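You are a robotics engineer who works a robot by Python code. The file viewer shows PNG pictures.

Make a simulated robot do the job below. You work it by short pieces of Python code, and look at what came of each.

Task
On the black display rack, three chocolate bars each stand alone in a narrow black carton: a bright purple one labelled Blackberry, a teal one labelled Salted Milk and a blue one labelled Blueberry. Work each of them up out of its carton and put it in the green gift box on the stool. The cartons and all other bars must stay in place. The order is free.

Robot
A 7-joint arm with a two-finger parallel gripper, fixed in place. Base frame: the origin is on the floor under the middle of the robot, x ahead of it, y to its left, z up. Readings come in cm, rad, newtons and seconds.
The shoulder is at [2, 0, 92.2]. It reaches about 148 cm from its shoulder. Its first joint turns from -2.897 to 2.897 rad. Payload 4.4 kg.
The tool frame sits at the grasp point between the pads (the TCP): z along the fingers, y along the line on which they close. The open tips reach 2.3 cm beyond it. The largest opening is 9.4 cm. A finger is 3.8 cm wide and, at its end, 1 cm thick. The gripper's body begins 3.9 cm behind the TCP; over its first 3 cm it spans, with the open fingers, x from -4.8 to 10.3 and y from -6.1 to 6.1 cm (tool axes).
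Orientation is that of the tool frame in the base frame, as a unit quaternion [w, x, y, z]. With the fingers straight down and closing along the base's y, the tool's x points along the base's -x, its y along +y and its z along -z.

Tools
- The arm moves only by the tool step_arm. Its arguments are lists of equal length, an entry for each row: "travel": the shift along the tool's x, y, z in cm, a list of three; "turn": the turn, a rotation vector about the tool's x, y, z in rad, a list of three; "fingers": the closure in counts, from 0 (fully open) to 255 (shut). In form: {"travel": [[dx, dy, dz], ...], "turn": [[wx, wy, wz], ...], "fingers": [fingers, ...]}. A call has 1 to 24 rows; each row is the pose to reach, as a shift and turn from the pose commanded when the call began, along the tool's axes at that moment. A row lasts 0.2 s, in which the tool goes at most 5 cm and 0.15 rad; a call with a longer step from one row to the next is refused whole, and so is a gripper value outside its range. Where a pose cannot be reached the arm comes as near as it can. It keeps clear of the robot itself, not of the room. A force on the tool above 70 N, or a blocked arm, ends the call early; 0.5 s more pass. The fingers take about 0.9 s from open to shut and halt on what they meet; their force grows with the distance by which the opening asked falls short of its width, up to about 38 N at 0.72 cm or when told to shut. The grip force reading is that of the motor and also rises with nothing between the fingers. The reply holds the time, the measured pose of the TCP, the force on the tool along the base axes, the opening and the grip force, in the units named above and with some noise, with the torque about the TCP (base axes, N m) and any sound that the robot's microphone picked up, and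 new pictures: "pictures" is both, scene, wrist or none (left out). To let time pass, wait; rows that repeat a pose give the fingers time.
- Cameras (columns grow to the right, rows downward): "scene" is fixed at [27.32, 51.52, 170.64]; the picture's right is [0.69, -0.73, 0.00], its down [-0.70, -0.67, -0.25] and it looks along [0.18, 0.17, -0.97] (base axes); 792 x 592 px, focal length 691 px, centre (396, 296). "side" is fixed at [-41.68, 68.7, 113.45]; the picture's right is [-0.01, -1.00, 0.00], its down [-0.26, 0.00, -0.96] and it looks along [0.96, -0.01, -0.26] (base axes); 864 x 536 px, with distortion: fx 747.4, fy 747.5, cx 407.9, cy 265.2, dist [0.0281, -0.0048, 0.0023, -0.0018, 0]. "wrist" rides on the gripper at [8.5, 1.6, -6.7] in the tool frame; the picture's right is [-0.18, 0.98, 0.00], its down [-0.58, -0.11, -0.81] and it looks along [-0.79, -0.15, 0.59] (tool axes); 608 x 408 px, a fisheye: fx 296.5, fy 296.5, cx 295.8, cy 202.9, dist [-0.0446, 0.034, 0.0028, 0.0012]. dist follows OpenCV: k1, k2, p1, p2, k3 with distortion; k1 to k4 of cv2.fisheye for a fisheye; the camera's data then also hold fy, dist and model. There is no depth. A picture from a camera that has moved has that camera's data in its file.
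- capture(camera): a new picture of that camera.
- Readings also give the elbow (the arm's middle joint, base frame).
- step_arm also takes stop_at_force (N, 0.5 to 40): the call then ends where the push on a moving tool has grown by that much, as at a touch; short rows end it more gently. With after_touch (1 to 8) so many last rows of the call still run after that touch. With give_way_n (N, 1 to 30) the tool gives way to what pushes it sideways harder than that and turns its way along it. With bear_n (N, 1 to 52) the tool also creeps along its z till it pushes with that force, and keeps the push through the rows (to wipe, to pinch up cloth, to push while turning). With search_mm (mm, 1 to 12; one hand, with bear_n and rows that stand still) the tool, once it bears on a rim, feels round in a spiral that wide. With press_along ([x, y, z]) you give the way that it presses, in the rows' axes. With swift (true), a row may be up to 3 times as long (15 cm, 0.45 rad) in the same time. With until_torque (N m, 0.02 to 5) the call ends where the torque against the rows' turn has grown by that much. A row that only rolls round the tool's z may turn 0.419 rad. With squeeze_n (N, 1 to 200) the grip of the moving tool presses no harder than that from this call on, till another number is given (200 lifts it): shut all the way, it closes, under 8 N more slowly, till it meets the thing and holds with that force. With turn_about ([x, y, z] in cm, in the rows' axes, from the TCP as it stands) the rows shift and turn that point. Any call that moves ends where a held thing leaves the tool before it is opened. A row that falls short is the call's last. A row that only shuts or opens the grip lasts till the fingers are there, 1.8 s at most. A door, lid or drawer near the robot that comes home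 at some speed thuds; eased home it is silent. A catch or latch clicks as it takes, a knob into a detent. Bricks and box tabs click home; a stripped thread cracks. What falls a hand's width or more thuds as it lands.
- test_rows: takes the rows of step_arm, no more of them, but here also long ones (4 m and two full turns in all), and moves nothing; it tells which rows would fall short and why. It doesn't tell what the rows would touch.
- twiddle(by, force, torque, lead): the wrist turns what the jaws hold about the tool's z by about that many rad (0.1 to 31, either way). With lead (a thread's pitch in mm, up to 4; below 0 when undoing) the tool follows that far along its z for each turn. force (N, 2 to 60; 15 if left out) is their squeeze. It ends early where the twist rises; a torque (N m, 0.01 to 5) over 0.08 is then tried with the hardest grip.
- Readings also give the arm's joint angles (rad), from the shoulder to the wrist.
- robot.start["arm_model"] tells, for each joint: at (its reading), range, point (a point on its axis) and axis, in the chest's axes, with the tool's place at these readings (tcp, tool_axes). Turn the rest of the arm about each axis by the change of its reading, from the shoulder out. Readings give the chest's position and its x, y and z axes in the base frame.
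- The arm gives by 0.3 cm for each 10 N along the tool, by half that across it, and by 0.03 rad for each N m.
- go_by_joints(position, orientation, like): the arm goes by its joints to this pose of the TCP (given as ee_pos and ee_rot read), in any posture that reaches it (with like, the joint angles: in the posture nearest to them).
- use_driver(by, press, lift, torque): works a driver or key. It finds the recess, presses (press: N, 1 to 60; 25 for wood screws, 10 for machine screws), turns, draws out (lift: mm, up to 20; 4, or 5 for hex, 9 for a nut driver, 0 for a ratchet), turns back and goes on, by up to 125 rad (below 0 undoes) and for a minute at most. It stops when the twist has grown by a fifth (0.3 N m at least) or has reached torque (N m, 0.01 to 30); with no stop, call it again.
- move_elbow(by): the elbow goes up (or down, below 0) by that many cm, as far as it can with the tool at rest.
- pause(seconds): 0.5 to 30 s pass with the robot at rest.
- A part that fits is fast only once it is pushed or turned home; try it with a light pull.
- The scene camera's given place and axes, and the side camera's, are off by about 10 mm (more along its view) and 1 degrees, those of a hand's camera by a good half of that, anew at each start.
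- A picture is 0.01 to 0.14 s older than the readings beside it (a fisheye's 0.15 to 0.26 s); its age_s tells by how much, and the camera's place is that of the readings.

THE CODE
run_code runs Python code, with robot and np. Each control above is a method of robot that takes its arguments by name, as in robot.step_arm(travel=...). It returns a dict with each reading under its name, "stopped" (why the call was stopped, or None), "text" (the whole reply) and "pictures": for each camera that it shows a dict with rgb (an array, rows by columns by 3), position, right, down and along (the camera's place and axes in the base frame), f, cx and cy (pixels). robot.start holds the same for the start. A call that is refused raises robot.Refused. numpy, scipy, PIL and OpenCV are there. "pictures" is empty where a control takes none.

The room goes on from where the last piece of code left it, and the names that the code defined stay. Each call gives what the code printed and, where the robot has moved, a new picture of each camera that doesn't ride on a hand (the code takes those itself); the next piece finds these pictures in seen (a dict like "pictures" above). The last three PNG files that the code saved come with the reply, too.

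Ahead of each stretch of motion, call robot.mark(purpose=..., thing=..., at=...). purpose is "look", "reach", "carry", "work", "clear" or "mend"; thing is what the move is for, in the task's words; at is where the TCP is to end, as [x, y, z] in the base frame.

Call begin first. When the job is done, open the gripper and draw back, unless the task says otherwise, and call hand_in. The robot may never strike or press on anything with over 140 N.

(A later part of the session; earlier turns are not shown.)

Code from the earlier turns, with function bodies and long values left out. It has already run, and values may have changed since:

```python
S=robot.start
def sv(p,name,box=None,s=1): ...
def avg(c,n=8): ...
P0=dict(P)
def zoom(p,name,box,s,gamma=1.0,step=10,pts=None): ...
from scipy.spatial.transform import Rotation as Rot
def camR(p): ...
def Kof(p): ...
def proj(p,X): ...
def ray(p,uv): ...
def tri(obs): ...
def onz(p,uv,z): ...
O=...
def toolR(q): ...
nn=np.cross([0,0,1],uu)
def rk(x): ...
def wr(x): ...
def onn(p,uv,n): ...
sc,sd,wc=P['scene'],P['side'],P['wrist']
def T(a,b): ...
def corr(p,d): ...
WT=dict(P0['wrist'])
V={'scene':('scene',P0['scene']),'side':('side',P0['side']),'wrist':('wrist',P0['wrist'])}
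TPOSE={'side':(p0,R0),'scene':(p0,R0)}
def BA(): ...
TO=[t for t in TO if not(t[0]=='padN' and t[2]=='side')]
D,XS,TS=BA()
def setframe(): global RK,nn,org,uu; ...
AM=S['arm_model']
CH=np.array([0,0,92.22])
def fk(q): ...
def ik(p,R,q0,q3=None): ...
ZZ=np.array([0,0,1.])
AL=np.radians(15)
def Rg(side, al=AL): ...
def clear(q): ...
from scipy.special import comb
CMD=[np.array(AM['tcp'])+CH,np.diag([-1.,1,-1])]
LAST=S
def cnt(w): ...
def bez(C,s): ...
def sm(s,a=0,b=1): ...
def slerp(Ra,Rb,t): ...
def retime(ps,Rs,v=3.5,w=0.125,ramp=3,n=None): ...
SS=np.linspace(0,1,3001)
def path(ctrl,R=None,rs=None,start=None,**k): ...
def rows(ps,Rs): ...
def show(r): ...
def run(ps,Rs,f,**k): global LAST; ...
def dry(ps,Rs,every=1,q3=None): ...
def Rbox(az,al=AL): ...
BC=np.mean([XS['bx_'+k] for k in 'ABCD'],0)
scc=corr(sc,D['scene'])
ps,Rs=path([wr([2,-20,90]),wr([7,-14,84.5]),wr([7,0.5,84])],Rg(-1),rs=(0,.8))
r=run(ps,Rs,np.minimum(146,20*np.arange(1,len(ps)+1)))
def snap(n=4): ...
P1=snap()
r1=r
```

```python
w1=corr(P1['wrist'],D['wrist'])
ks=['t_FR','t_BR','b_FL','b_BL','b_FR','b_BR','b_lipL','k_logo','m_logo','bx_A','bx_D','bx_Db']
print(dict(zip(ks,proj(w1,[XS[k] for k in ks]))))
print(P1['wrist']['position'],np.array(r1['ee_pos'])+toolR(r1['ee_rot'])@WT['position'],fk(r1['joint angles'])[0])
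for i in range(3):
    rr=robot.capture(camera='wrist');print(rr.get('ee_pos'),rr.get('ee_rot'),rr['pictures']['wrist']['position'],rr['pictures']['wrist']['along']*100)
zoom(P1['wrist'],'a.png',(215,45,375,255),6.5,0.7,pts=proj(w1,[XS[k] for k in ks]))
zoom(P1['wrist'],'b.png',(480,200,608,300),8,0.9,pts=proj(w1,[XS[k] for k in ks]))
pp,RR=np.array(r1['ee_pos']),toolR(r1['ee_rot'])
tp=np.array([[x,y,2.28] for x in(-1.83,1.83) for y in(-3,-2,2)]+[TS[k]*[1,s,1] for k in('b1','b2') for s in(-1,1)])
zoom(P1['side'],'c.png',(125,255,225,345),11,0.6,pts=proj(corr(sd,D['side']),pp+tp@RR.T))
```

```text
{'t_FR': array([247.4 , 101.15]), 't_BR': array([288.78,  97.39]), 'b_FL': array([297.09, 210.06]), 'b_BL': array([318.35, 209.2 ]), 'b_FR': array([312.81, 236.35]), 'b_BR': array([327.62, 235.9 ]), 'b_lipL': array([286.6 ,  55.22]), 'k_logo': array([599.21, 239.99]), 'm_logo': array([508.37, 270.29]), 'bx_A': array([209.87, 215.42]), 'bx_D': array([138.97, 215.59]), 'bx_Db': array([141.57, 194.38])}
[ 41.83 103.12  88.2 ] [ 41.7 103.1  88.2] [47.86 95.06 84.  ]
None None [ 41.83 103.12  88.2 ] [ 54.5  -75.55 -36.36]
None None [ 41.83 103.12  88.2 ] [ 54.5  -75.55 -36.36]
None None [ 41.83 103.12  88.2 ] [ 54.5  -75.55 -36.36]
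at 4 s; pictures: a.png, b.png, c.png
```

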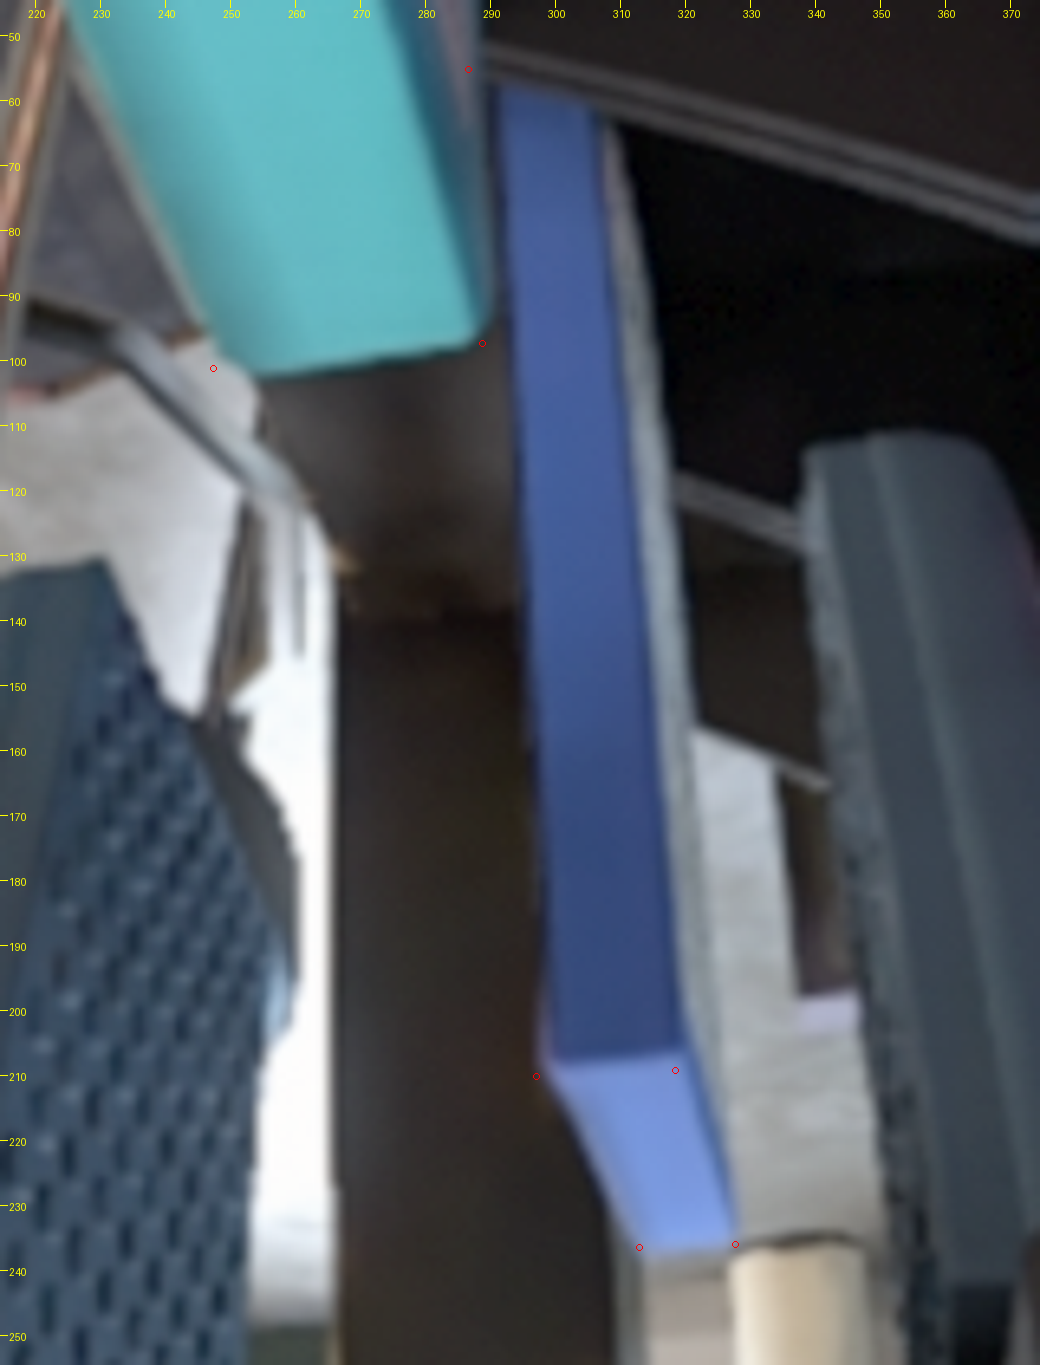

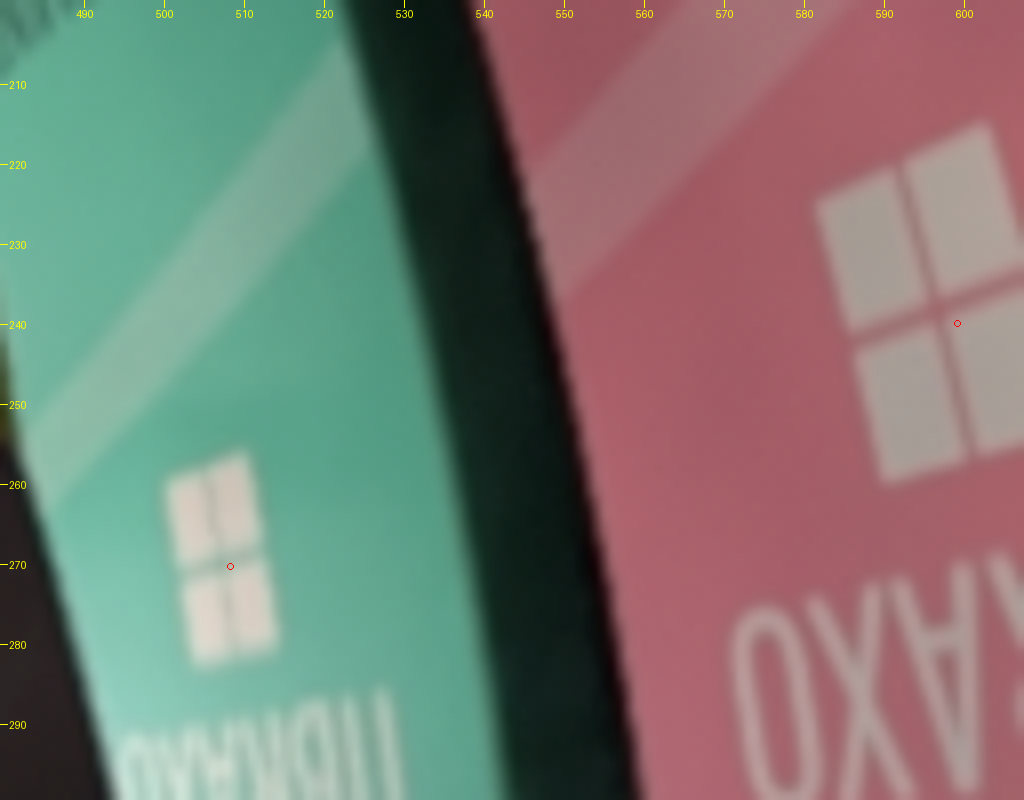

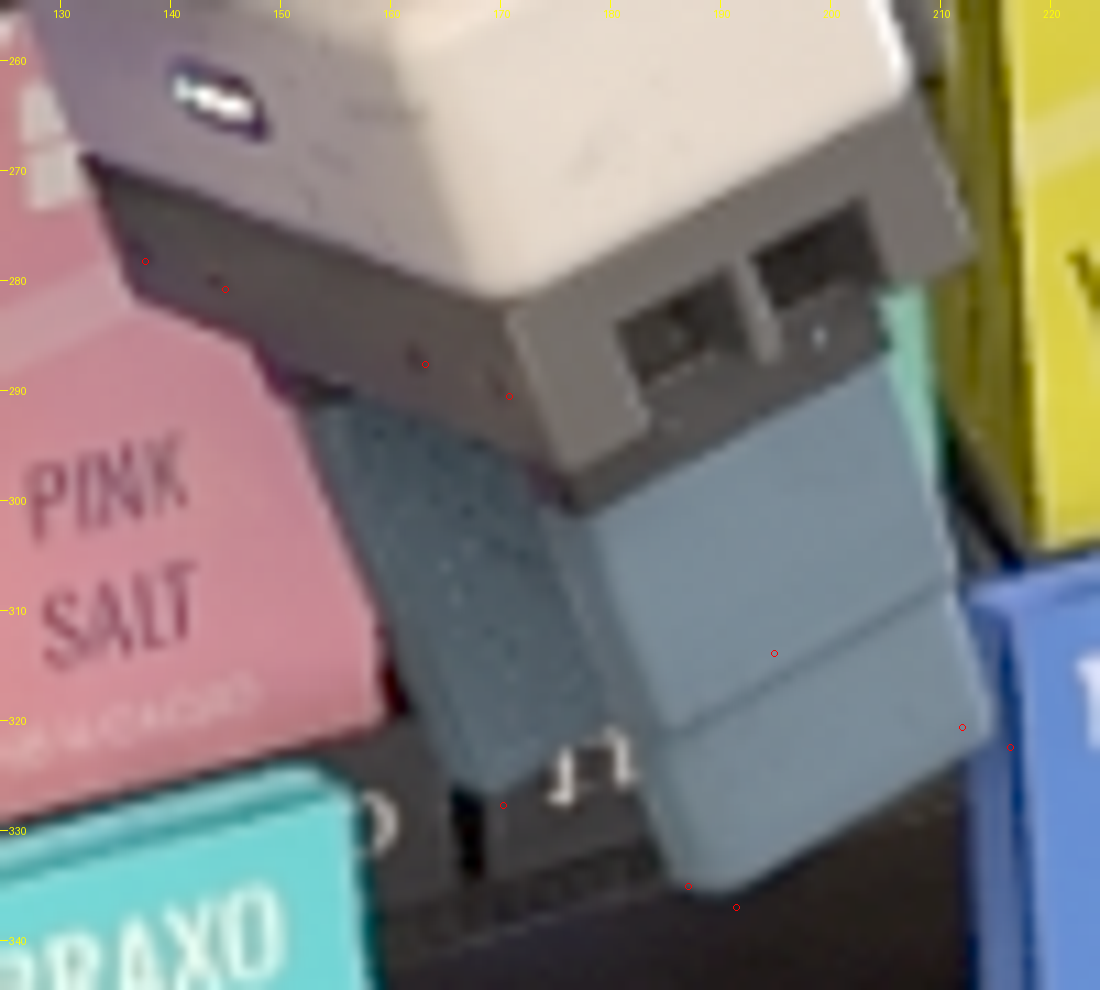

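```python
V['w1']=('wrist',P1['wrist']);V['s1']=('side',P1['side'])
for k,uv in dict(t_FR=(250,103),t_BR=(288.8,97.5),b_FL=(298,208),b_BL=(320,205.8),b_FR=(313,238),b_BR=(328.3,236),k_logo=(596.5,238.5),m_logo=(507.3,269.8),bx_D=(139.5,214.5),bx_Db=(141.5,193.5)).items():O[k]['w1']=uv
def tool_from_cam(p):
    Rt=camR(p)@camR(WT).T;u_,_,v_=np.linalg.svd(Rt);Rt=u_@v_
    return p['position']-Rt@WT['position'],Rt
a,b=tool_from_cam(P1['wrist']);print('tool by cam',a-CMD[0],np.degrees(Rot.from_matrix(b@CMD[1].T).as_rotvec()))
a2,b2,_,_=fk(r1['joint angles']);print('tool by fk',a2-CMD[0],np.degrees(Rot.from_matrix(b2@CMD[1].T).as_rotvec()))
TPOSE['s1']=(a,b)
TO+=[('b1',1,'s1',(144.2,280.3)),('b1',-1,'s1',(162.2,286.8)),('b2',-1,'s1',(170,289.7))]
D,XS,TS=BA();setframe()
for c in D:print(c,D[c][:3],np.degrees(D[c][3:]))
print(TS)
for k in ['p_logo','b_logo','p_FR','p_BR','t_FR','t_BR','b_FL','b_BL','b_FR','b_BR','b_lipL','bx_A','bx_B','bx_C','bx_D','bx_Db']:print(k,XS[k],rk(XS[k]))
print(rk(a))
```

```text
tool by cam [ 0.05 -0.22 -0.03] [-0.18  0.07  0.05]
tool by fk [ 0.08 -0.08 -0.  ] [-0.24  0.03  0.3 ]
scene rms 0.23 []
side rms 0.26 []
wrist rms 0.53 [('b_FL', array([-1.8, -0.1]))]
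w1 rms 0.48 [('b_FR', array([-0.2, -1.4]))]
tipF 1 wrist [1.33 0.86]
frame [42.56 99.71  0.  ] -45.15627669887757
scene [ 0.8   0.84 -0.09] [ 0.2  -0.07  0.47]
side [-0.23  0.36  0.07] [0.39 0.43 0.24]
wrist [ 0.04 -0.24  0.38] [-0.43  0.73  0.29]
{'b1': array([ 2.63,  2.18, -4.86]), 'b2': array([ 2.66,  3.96, -4.86]), 'tipN': array([1.85, 4.81, 2.28]), 'tipF': array([-1.84,  4.79,  2.28]), 'padN': array([ 1.85,  4.81, -2.92])}
p_logo [ 37.6  104.73  79.57] [-7.06  0.02 79.57]
b_logo [52.6  89.65 79.56] [14.22  0.02 79.56]
p_FR [ 39.72 102.63  82.69] [-4.07  0.04 82.69]
p_BR [ 40.46 103.41  82.8 ] [-4.1   1.12 82.8 ]
t_FR [44.7  97.58 82.73] [ 3.02  0.01 82.73]
t_BR [45.43 98.3  82.78] [ 3.03  1.04 82.78]
b_FL [50.46 91.73 82.8 ] [11.24 -0.03 82.8 ]
b_BL [51.27 92.48 82.81] [11.26  1.07 82.81]
b_FR [54.74 87.54 82.81] [17.22  0.05 82.81]
b_BR [55.52 88.26 82.82] [17.26  1.11 82.82]
b_lipL [50.39 91.63 71.3 ] [11.26 -0.15 71.3 ]
bx_A [57.22 58.61 72.12] [ 39.48 -18.59  72.12]
bx_B [63.34 47.24 72.12] [ 51.86 -22.27  72.12]
bx_C [52.1  41.12 72.15] [ 48.27 -34.56  72.15]
bx_D [45.88 52.44 72.14] [ 35.86 -30.98  72.14]
bx_Db [45.82 52.43 68.2 ] [ 35.83 -31.03  68.2 ]
[ 7.12  0.36 83.97]
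at 4 s; pictures: none, as the robot has not moved
```

```python
ps,Rs=path([wr([10.88,.62,81.5])],v=1.6,ramp=2)
r=run(ps,Rs,np.linspace(160,180,len(ps)))
Pw=avg('wrist',2);a,b=tool_from_cam(Pw);print(rk(a))
ks=['b_FL','b_BL','b_FR','b_BR','b_lipL'];print({k:(XS[k]-a)@b for k in ks})
zoom(Pw,'a.png',(150,0,450,300),3.5,0.7,20,pts=proj(corr(Pw,D['wrist']),[XS[k] for k in ks]))
def hold(n=1): return np.repeat(CMD[0][None],n,0),np.repeat(CMD[1][None],n,0)
if abs(rk(a)[1]-.58)<.2 and not r['stopped']:
    r=run(*hold(1),255,squeeze_n=25)
    P2=snap(3)
    zoom(P2['wrist'],'b.png',(150,0,450,300),3.5,0.7,20,pts=proj(corr(P2['wrist'],D['wrist']),[XS[k] for k in ks]))
    zoom(P2['side'],'c.png',(90,220,330,440),4.5,0.7,20)
```

```text
t 5.5 stop None pos [50.74, 92.4, 81.52] rk [10.95  0.64 81.52] err [ 0.07 -0.03  0.02] [-0.16  0.03  0.26] 
  F [-0.2, -0.4, -0.1] [-0.02, 0.0, -0.02] w 2.7 0.1 q [-1.127, 0.724, 0.257, 1.237, -0.288, 1.035, 2.07] []
[10.94  0.5  81.49]
{'b_FL': array([-0.62, -0.53, -1.19]), 'b_BL': array([-0.66,  0.57, -1.19]), 'b_FR': array([-6.4 , -0.49,  0.36]), 'b_BR': array([-6.45,  0.57,  0.35]), 'b_lipL': array([ 2.35, -0.64,  9.92])}
t 7.0 stop None pos [50.75, 92.4, 81.52] rk [10.96  0.65 81.52] err [ 0.08 -0.03  0.02] [-0.16  0.03  0.26] 
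  F [-0.3, -0.6, -0.2] [-0.02, 0.02, 0.02] w 1.07 20.2 q [-1.127, 0.724, 0.257, 1.236, -0.288, 1.035, 2.07] []
at 7 s; pictures: scene, side, a.png, b.png, c.png
```

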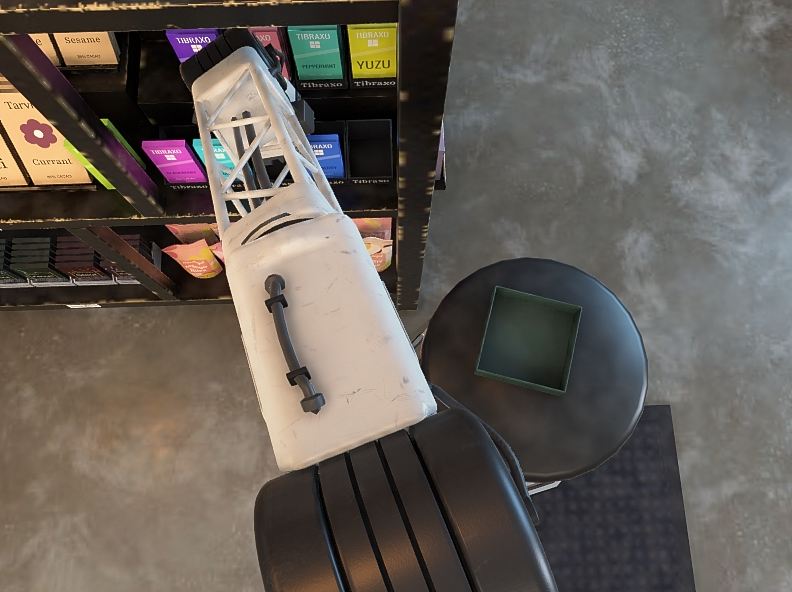

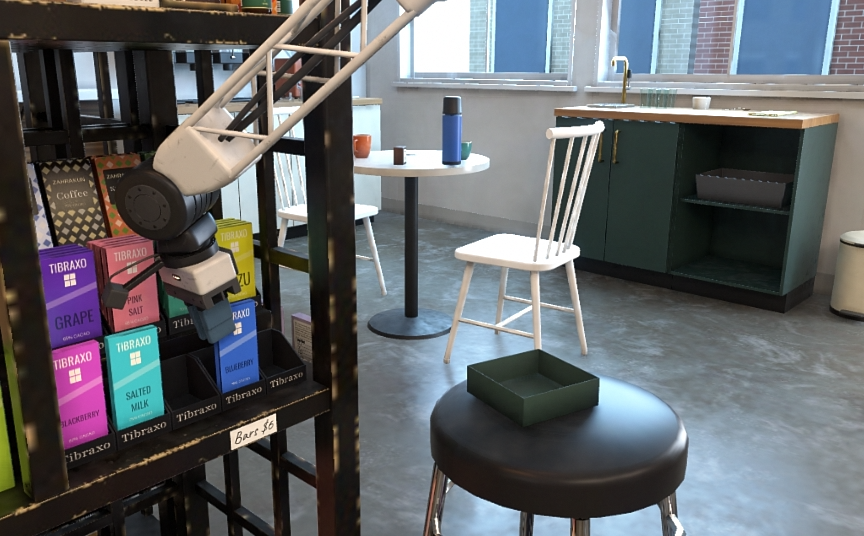

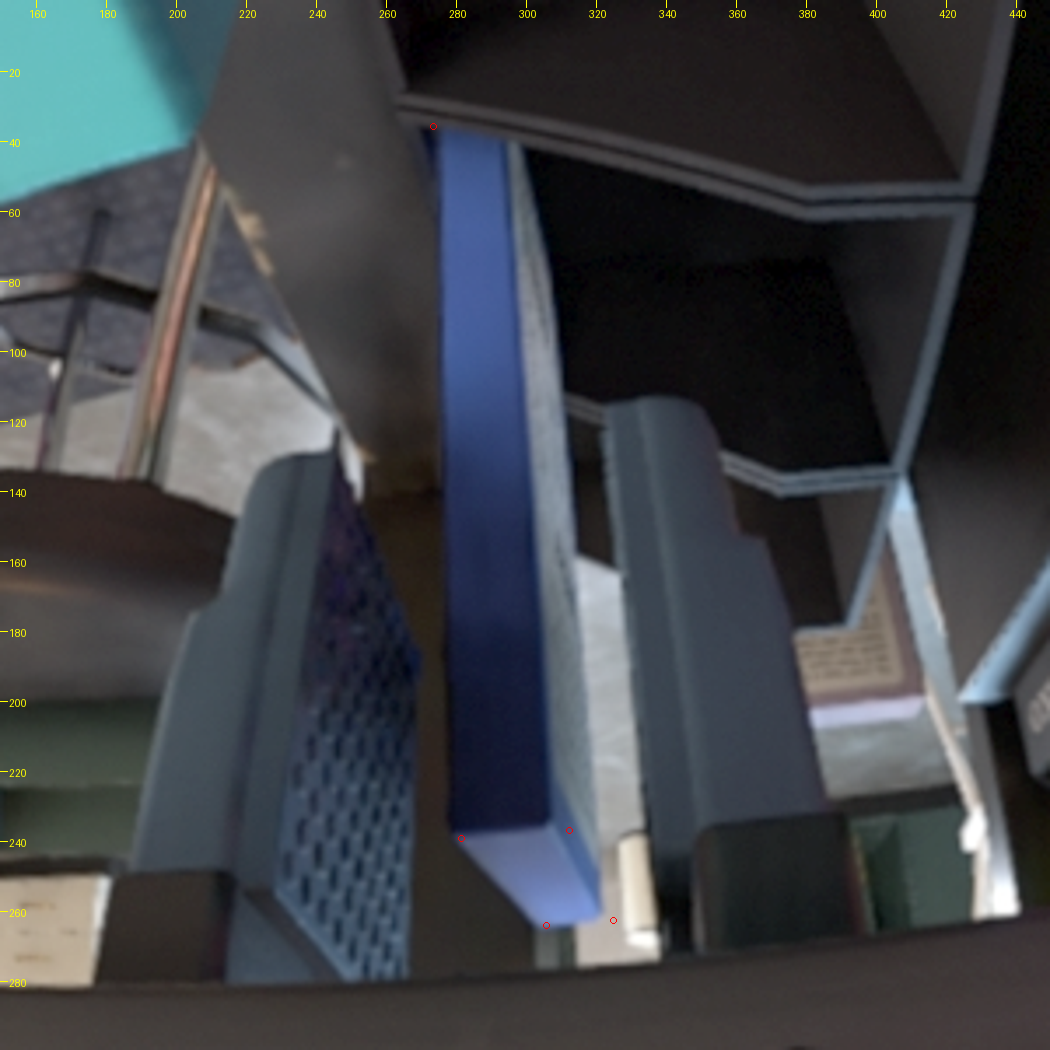

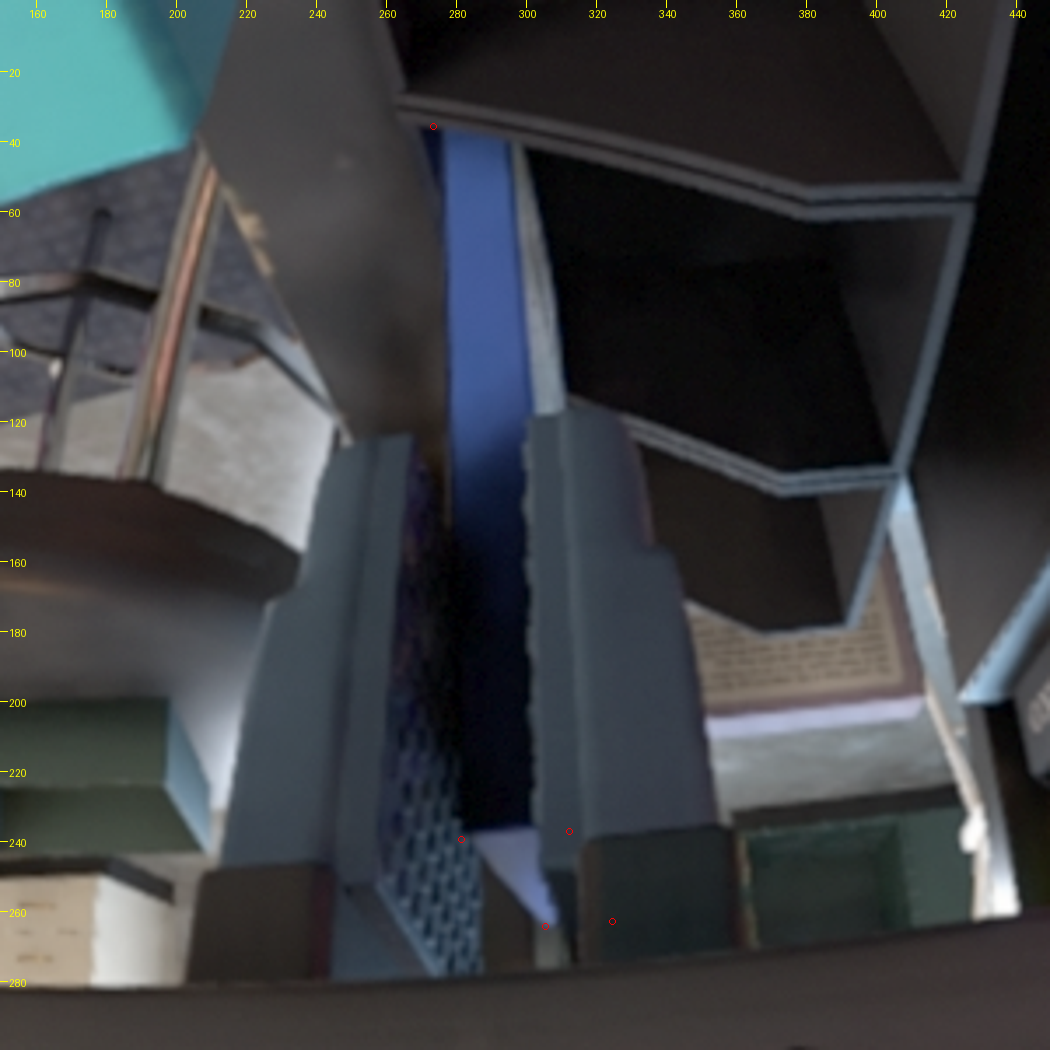

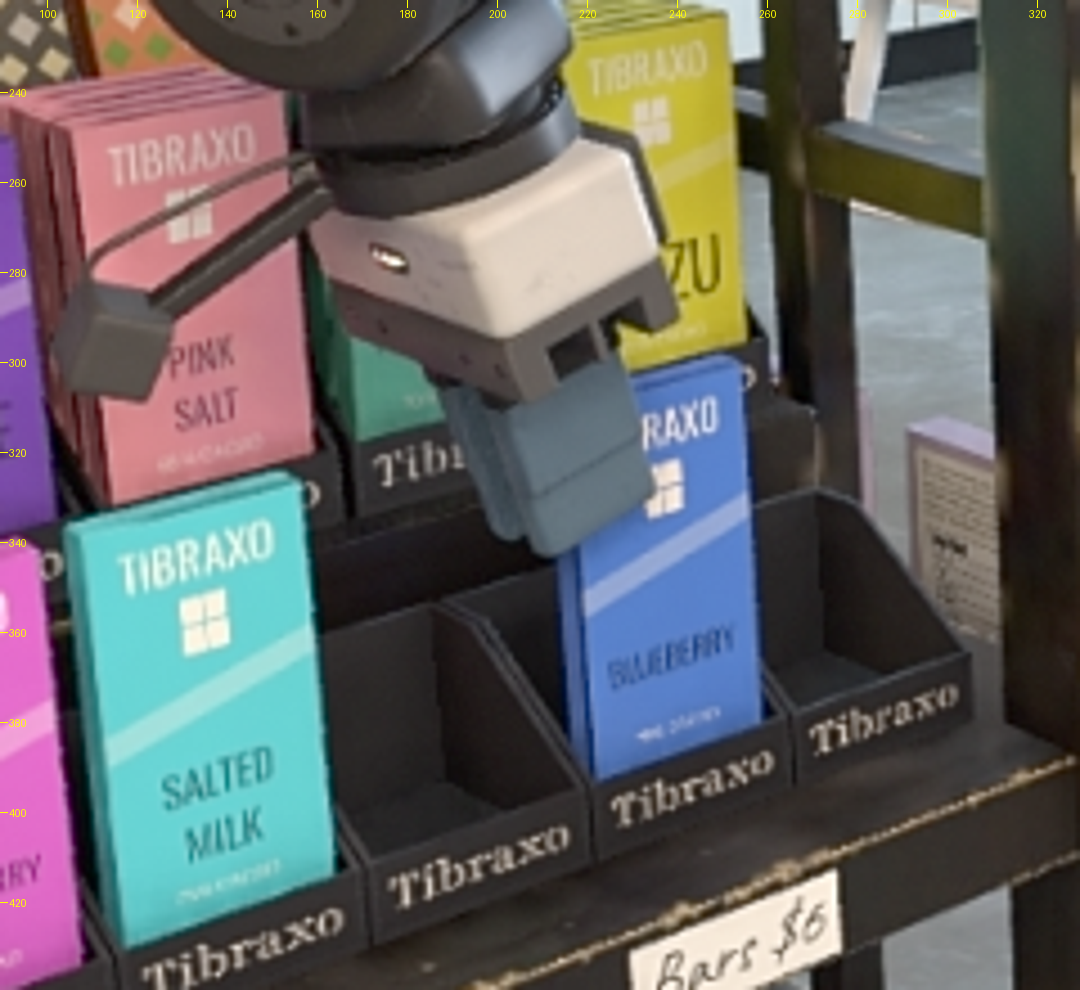

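```python
robot.mark(purpose='work',thing='blue Blueberry bar, up out of its carton',at=(CMD[0]+[0,0,3.7]).tolist())
ps,Rs=path([CMD[0]+[0,0,3.7]+nn*.1],v=1.0,ramp=2)
r=run(ps,Rs,255);print(clear(np.array(r['joint angles'])))
P3=snap(4)
zoom(P3['wrist'],'b.png',(150,0,450,300),3.5,0.7,20)
zoom(P3['side'],'c.png',(180,260,310,420),8,0.7,10)
```

```text
t 8.7 stop None pos [50.72, 92.5, 85.13] rk [10.87  0.7  85.13] err [-0.02 -0.01 -0.07] [0.08 0.05 0.39] 
  F [-0.3, 0.7, -0.1] [0.03, -0.01, -0.01] w 1.07 20.3 q [-1.127, 0.698, 0.244, 1.236, -0.281, 1.066, 2.058] []
{'w': array([  6.32,   0.68, 102.46]), 'slope': np.float64(34.8), 'shelf': (np.float64(7.2), np.float64(13.0)), 'pl': np.float64(17.6), 'pr': np.float64(15.8), 'elbow': array([ 24.3 ,  46.9 , 134.04])}
at 9 s; pictures: scene, side, b.png, c.png
```

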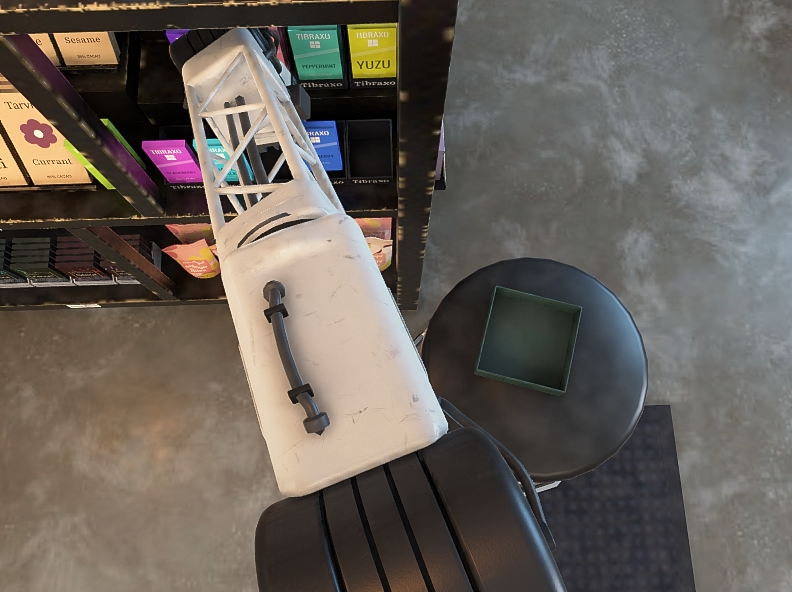

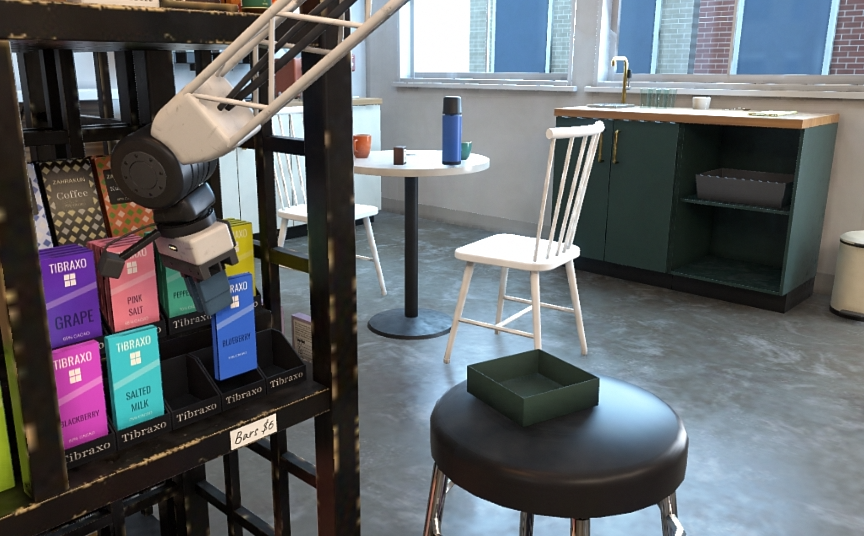

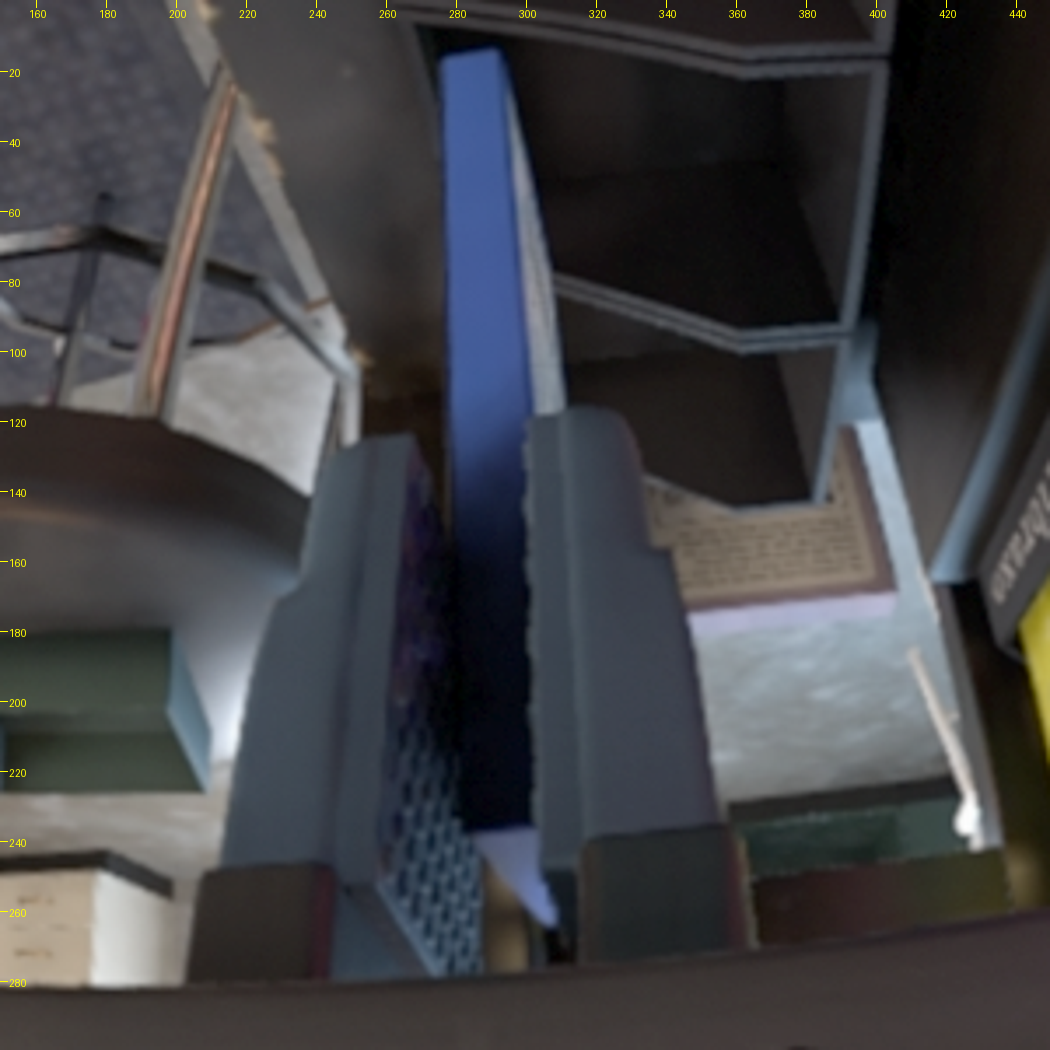

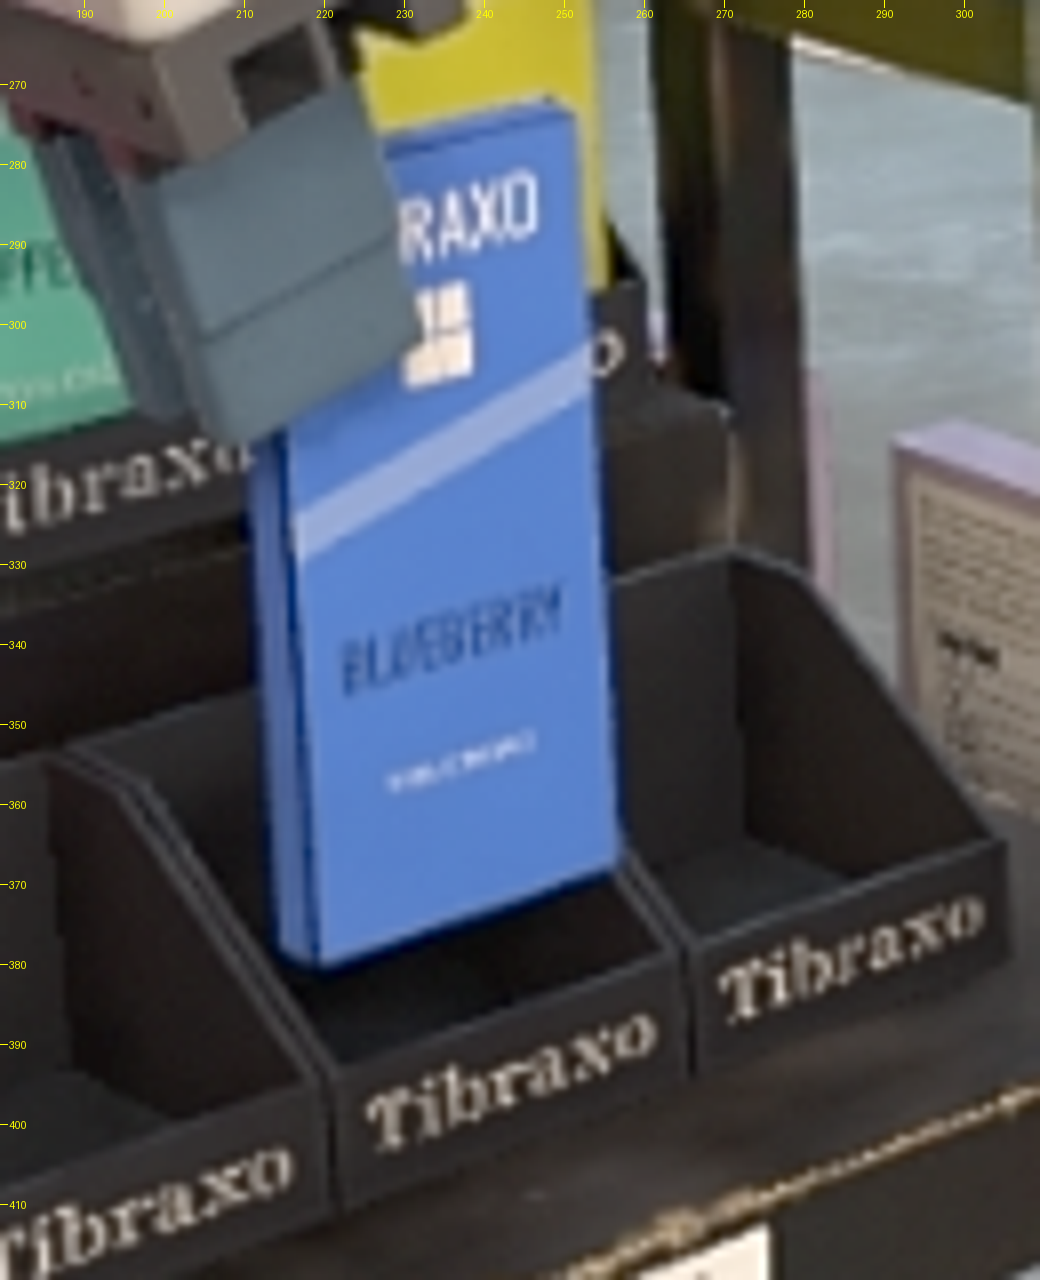

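```python
sdc=corr(sd,D['side']);scc=corr(sc,D['scene']);WC=corr(WT,D['wrist'])
for uv in[(251.3,273.3),(257,367.8),(219.3,380.3)]:print(rk(onn(sdc,uv,0.15)))
def ony(uv,y):
    d=ray(WC,uv);return WC['position']+d*(y-WC['position'][1])/d[1]
# bar in the tool frame: corner c (x,z), tilt al
def barpts(c=(-0.62,-1.19),al=AL,L=14.,Wd=6.,t=1.05):
    e=np.array([np.sin(al),0,np.cos(al)]);g=np.array([-np.cos(al),0,np.sin(al)]);c=np.array([c[0],0,c[1]])
    return np.array([c+e*l+g*w+[0,y,0] for l in(0,L) for w in(0,Wd) for y in(-t/2,t/2)])
print(proj(WC,barpts()))
zoom(P3['wrist'],'b.png',(240,0,340,275),5,0.7,10,pts=proj(WC,barpts()))
zoom(P0['scene'],'a.png',(465,278,590,402),10,0.8,10)
```

```text
[16.96  0.15 86.53]
[17.02  0.15 73.04]
[11.1   0.15 73.08]
[[281.6  239.21]
 [310.83 236.41]
 [304.92 264.  ]
 [323.9  262.28]
 [275.05  13.21]
 [291.7   10.23]
 [292.15  75.86]
 [305.73  73.8 ]]
at 9 s; pictures: b.png, a.png
```

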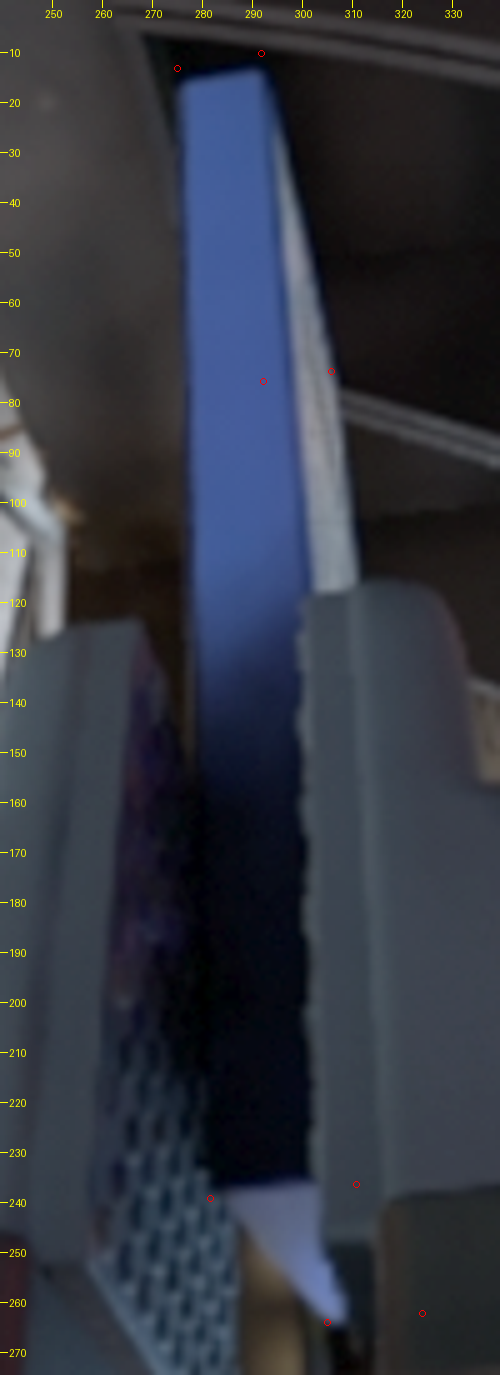

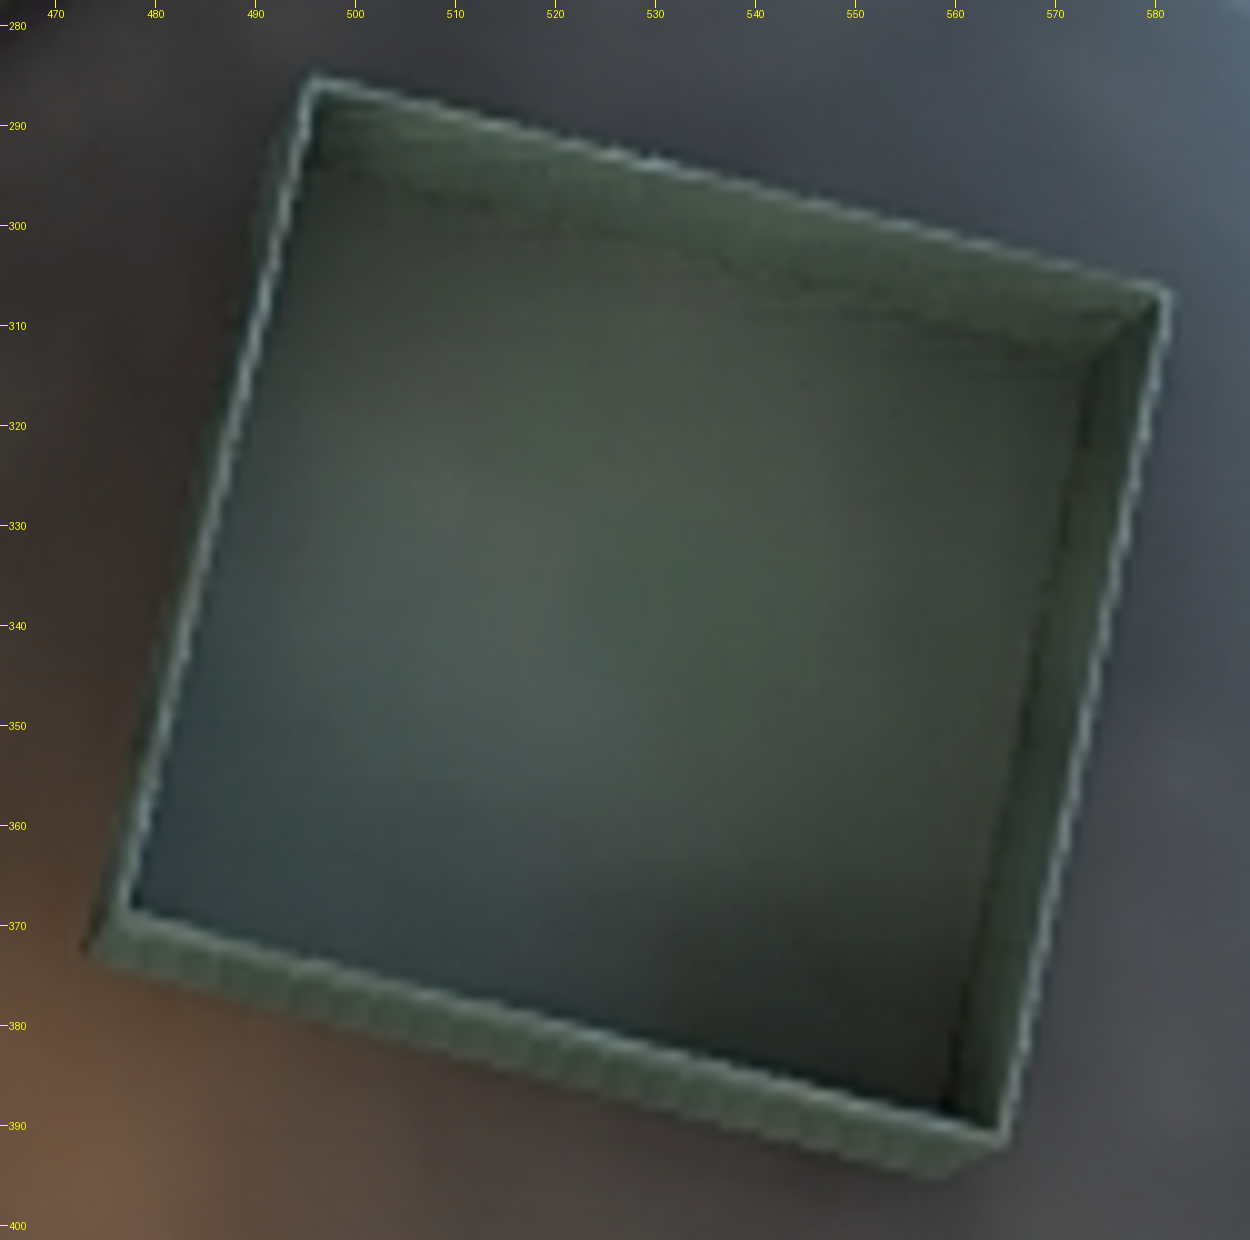

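```python
L_,W_,T_=13.5,6.,1.07
def setbox():
    global BC,e1,e2,BAZ,BK,ZF
    A,B,C,Dd=[XS['bx_'+k] for k in 'ABCD'];BC=(A+B+C+Dd)/4
    v=(B-A)+(C-Dd)+np.cross((A-Dd)+(B-C),ZZ);BAZ=np.arctan2(v[1],v[0])
    e1=np.array([np.cos(BAZ),np.sin(BAZ),0]);e2=np.cross(ZZ,e1);BK=np.array([e1,e2,ZZ]);ZF=BC[2]-3.75
    print('box',BC,np.degrees(BAZ))
setbox()
def bk(x): return (np.array(x)-BC)@BK.T
BP=barpts((-0.62,-1.12),AL,L_,W_,T_)
def place(cx,cy,th,h,al=AL):
    R=Rbox(BAZ+np.radians(th),al);c=BC+cx*e1+cy*e2;c[2]=ZF+3+h
    return c-R@BP.mean(0),R
def grid(lo_,hi_,n=4): return np.stack(np.meshgrid(*[np.linspace(a,b,n) for a,b in zip(lo_,hi_)]),-1).reshape(-1,3)
HAND={'fing':grid([-1.9,-3.4,-3.9],[1.9,3.4,2.3]),'body':grid([-2.9,-5,-9.5],[2.9,5,-3.9]),'motor':grid([-4.9,-3.3,-11],[-2.5,3.3,-6]),'cam':grid([7.3,-.3,-10.3],[11.2,3.7,-6.2])}
def obst(bars):
    o={'postL':([-14.8,-5.2,60],[-11,-1,120]),'postR':([25.2,-5.8,0],[30.6,0,150]),'upper':([-60,-5.4,115.6],[30,40,135]),'shelf':([-60,-5.3,65],[30,40,68.9]),'lips':([-10.7,-.5,68],[25,1,71.5]),'cart':([-10.7,1.4,68],[25,8,75]),'riser':([-12,9,68],[25,40,77]),'back':([-6,12,68],[27,40,90.5])}
    for k in bars:
        u0={'p':-7.06,'t':0,'b':14.22}[k];o['bar'+k]=([u0-3,0,69],[u0+3,1.1,82.8])
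    return o
def dbox(Q,b): return np.linalg.norm(np.maximum(np.maximum(np.array(b[0])-Q,Q-np.array(b[1])),0),axis=1).min()
def check(ps,Rs,bars,held=False):
    q=np.array(LAST['joint angles']);H=dict(HAND)
    if held:
        g=grid([0,0,0],[1,1,1],5);H['bar']=BP[0]+g@np.array([BP[4]-BP[0],BP[2]-BP[0],BP[1]-BP[0]])
    for i,(p,R) in enumerate(zip(ps,Rs)):
        q,c=ik(p,R,q);_,_,pts,ax=fk(q)
        parts={k:(p+v@R.T,0) for k,v in H.items()}
        th=np.linspace(0,6.28,16);b2=np.cross(ax[5],ax[4])
        parts['wrist']=(np.array([pts[5]+ax[5]*s+4.8*(np.cos(t)*ax[4]+np.sin(t)*b2) for s in(-5,0,5) for t in th]),0)
        parts['fore']=(pts[5]-np.outer(np.linspace(6,40,30),ax[4]),5.2)
        res=[]
        for k,(Q,rad) in parts.items():
            for on,b in obst(bars).items():res.append((round(dbox(rk(Q),b)-rad,1),k,on))
            res.append((round(dbox(bk(Q),([-6.5,-6.5,-4],[6.5,6.5,0]))-rad,1),k,'box'))
            res.append((round(np.hypot(np.maximum(np.hypot(Q[:,0]-53.2,Q[:,1]-47)-17.3,0),np.maximum(Q[:,2]-68.2,0)).min()-rad,1),k,'stool'))
        res.sort();print(i,rk(p).round(1),q[4:],'' if c<1e-3 else 'IK!',[(float(a),b,c_) for a,b,c_ in res[:3]])
def wristpath(ps,Ra,Rb,t,qa,qb_guess):
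    # blend the orientation the way the joints would take it
    qb,_=ik(ps[-1],Rb,qb_guess,qa[2]);qa,_=ik(ps[0],Ra,qa)
    from scipy.spatial.transform import Slerp
    ts=np.linspace(0,1,41);Ks=[fk(qa+(qb-qa)*s)[1] for s in ts];Ks[0]=Ra;Ks[-1]=Rb
    return Slerp(ts,Rot.from_matrix(Ks))(t).as_matrix()
pt,Rt=place(0,1.9,32.5,4.9);print(pt,rk(pt))
pp=bez([CMD[0],wr([10.5,-14,87]),wr([12,-27,90]),wr([30,-28,89]),pt+[0,0,5],pt],SS)
RR=wristpath(pp,CMD[1],Rt,sm(SS,.1,.85),np.array(LAST['joint angles']),[-1.08,.6,.23,2,-1.5,1.3,-.27])
ps,Rs=retime(pp,RR,v=4,w=.2,ramp=2);print(len(ps))
check(ps,Rs,'pt',True)
```

```text
box [54.63 49.85 72.13] -61.44889484761067
[51.48 53.43 79.59] [ 39.11 -26.31  79.59]
24
0 [10.8 -0.8 85.4] [-0.28  1.05  2.07]  [(1.6, 'bar', 'lips'), (1.7, 'bar', 'cart'), (2.4, 'fore', 'upper')]
1 [10.9 -3.8 85.8] [-0.29  1.03  2.09]  [(3.5, 'bar', 'lips'), (3.6, 'fore', 'upper'), (4.6, 'bar', 'shelf')]
2 [11.1 -7.6 86.4] [-0.29  1.    2.11]  [(5.4, 'fore', 'upper'), (5.5, 'bar', 'shelf'), (6.4, 'wrist', 'upper')]
3 [ 11.7 -11.3  86.9] [-0.33  0.99  2.06]  [(6.6, 'wrist', 'upper'), (7.4, 'fore', 'upper'), (7.9, 'bar', 'shelf')]
4 [ 12.7 -14.2  87.3] [-0.38  1.02  1.96]  [(7.7, 'wrist', 'upper'), (9.1, 'bar', 'postR'), (9.4, 'fore', 'upper')]
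5 [ 13.7 -16.4  87.6] [-0.44  1.05  1.84]  [(8.9, 'wrist', 'upper'), (9.7, 'bar', 'postR'), (11.1, 'fore', 'upper')]
6 [ 14.7 -18.1  87.8] [-0.49  1.09  1.7 ]  [(10.1, 'bar', 'postR'), (10.2, 'wrist', 'upper'), (11.6, 'bar', 'stool')]
7 [ 15.8 -19.5  88. ] [-0.55  1.12  1.56]  [(10.4, 'bar', 'postR'), (11.1, 'bar', 'stool'), (11.5, 'wrist', 'upper')]
8 [ 16.9 -20.7  88.1] [-0.6   1.16  1.42]  [(10.7, 'bar', 'postR'), (10.7, 'bar', 'stool'), (12.8, 'wrist', 'upper')]
9 [ 18.1 -21.7  88.1] [-0.66  1.19  1.28]  [(10.4, 'bar', 'stool'), (11.0, 'bar', 'postR'), (12.5, 'bar', 'box')]
10 [ 19.3 -22.5  88.1] [-0.71  1.22  1.13]  [(10.3, 'bar', 'stool'), (11.4, 'bar', 'box'), (11.4, 'bar', 'postR')]
11 [ 20.5 -23.3  88. ] [-0.77  1.25  0.98]  [(10.4, 'bar', 'stool'), (10.5, 'bar', 'box'), (11.7, 'bar', 'postR')]
12 [ 21.7 -24.   88. ] [-0.83  1.27  0.84]  [(9.5, 'bar', 'box'), (10.6, 'bar', 'stool'), (12.1, 'bar', 'postR')]
13 [ 23.  -24.5  87.8] [-0.88  1.29  0.69]  [(8.5, 'bar', 'box'), (10.7, 'bar', 'stool'), (12.7, 'bar', 'postR')]
14 [ 24.4 -25.   87.7] [-0.94  1.31  0.54]  [(7.7, 'bar', 'box'), (10.7, 'bar', 'stool'), (13.4, 'bar', 'postR')]
15 [ 25.8 -25.5  87.4] [-1.01  1.32  0.39]  [(7.1, 'bar', 'box'), (10.8, 'bar', 'stool'), (14.2, 'bar', 'postR')]
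16 [ 27.2 -25.8  87.2] [-1.07  1.33  0.25]  [(6.8, 'bar', 'box'), (10.8, 'bar', 'stool'), (14.0, 'fing', 'box')]
17 [ 28.7 -26.1  86.8] [-1.14  1.34  0.1 ]  [(6.8, 'bar', 'box'), (10.7, 'bar', 'stool'), (12.6, 'fing', 'box')]
18 [ 30.3 -26.4  86.4] [-1.21  1.35 -0.04]  [(6.7, 'bar', 'box'), (10.6, 'bar', 'stool'), (11.5, 'fing', 'box')]
19 [ 32.1 -26.5  85.8] [-1.28  1.35 -0.18]  [(6.5, 'bar', 'box'), (10.5, 'bar', 'stool'), (10.6, 'fing', 'box')]
20 [ 34.1 -26.6  85. ] [-1.36  1.35 -0.32]  [(6.1, 'bar', 'box'), (9.9, 'fing', 'box'), (10.1, 'bar', 'stool')]
21 [ 36.8 -26.6  83.4] [-1.44  1.34 -0.41]  [(4.9, 'bar', 'box'), (8.8, 'bar', 'stool'), (8.8, 'fing', 'box')]
22 [ 38.8 -26.4  81.1] [-1.48  1.33 -0.37]  [(2.6, 'bar', 'box'), (6.5, 'fing', 'box'), (6.5, 'motor', 'box')]
23 [ 39.1 -26.3  79.6] [-1.49  1.32 -0.35]  [(1.1, 'bar', 'box'), (5.0, 'fing', 'box'), (5.0, 'motor', 'box')]
at 9 s; pictures: none, as the robot has not moved
```

```python
t=robot.test_rows(**rows(ps,Rs),fingers=[255]*len(ps))['text'];print(t)
if 'every row' in t:
    robot.mark(purpose='carry',thing='blue Blueberry bar, into the green gift box',at=place(0,2.1,31.3,0)[0].tolist())
    r=run(ps,Rs,255,swift=True)
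    P4=snap(4);a,b=tool_from_cam(P4['wrist']);print(a-CMD[0],np.degrees(Rot.from_matrix(b@CMD[1].T).as_rotvec()))
    Q=np.r_[[XS['bx_'+k] for k in 'ABCD'],a+BP@b.T]
    zoom(P4['wrist'],'a.png',(100,0,500,300),3.5,0.7,20,pts=proj(corr(P4['wrist'],D['wrist']),Q))
    zoom(P4['scene'],'b.png',(440,270,600,410),8,0.7,10,pts=proj(scc,Q))
    zoom(P4['side'],'c.png',(420,290,620,440),6,0.7,10,pts=proj(sdc,Q))
```

```text
would fall short: row 21, 22, 23, 24 (row 21: joint 3, 7 at its end (1 is at the shoulder); short by 0.7 cm and 2.182 rad; another posture of the arm reaches the last pose)
at 9 s; pictures: scene, side
```

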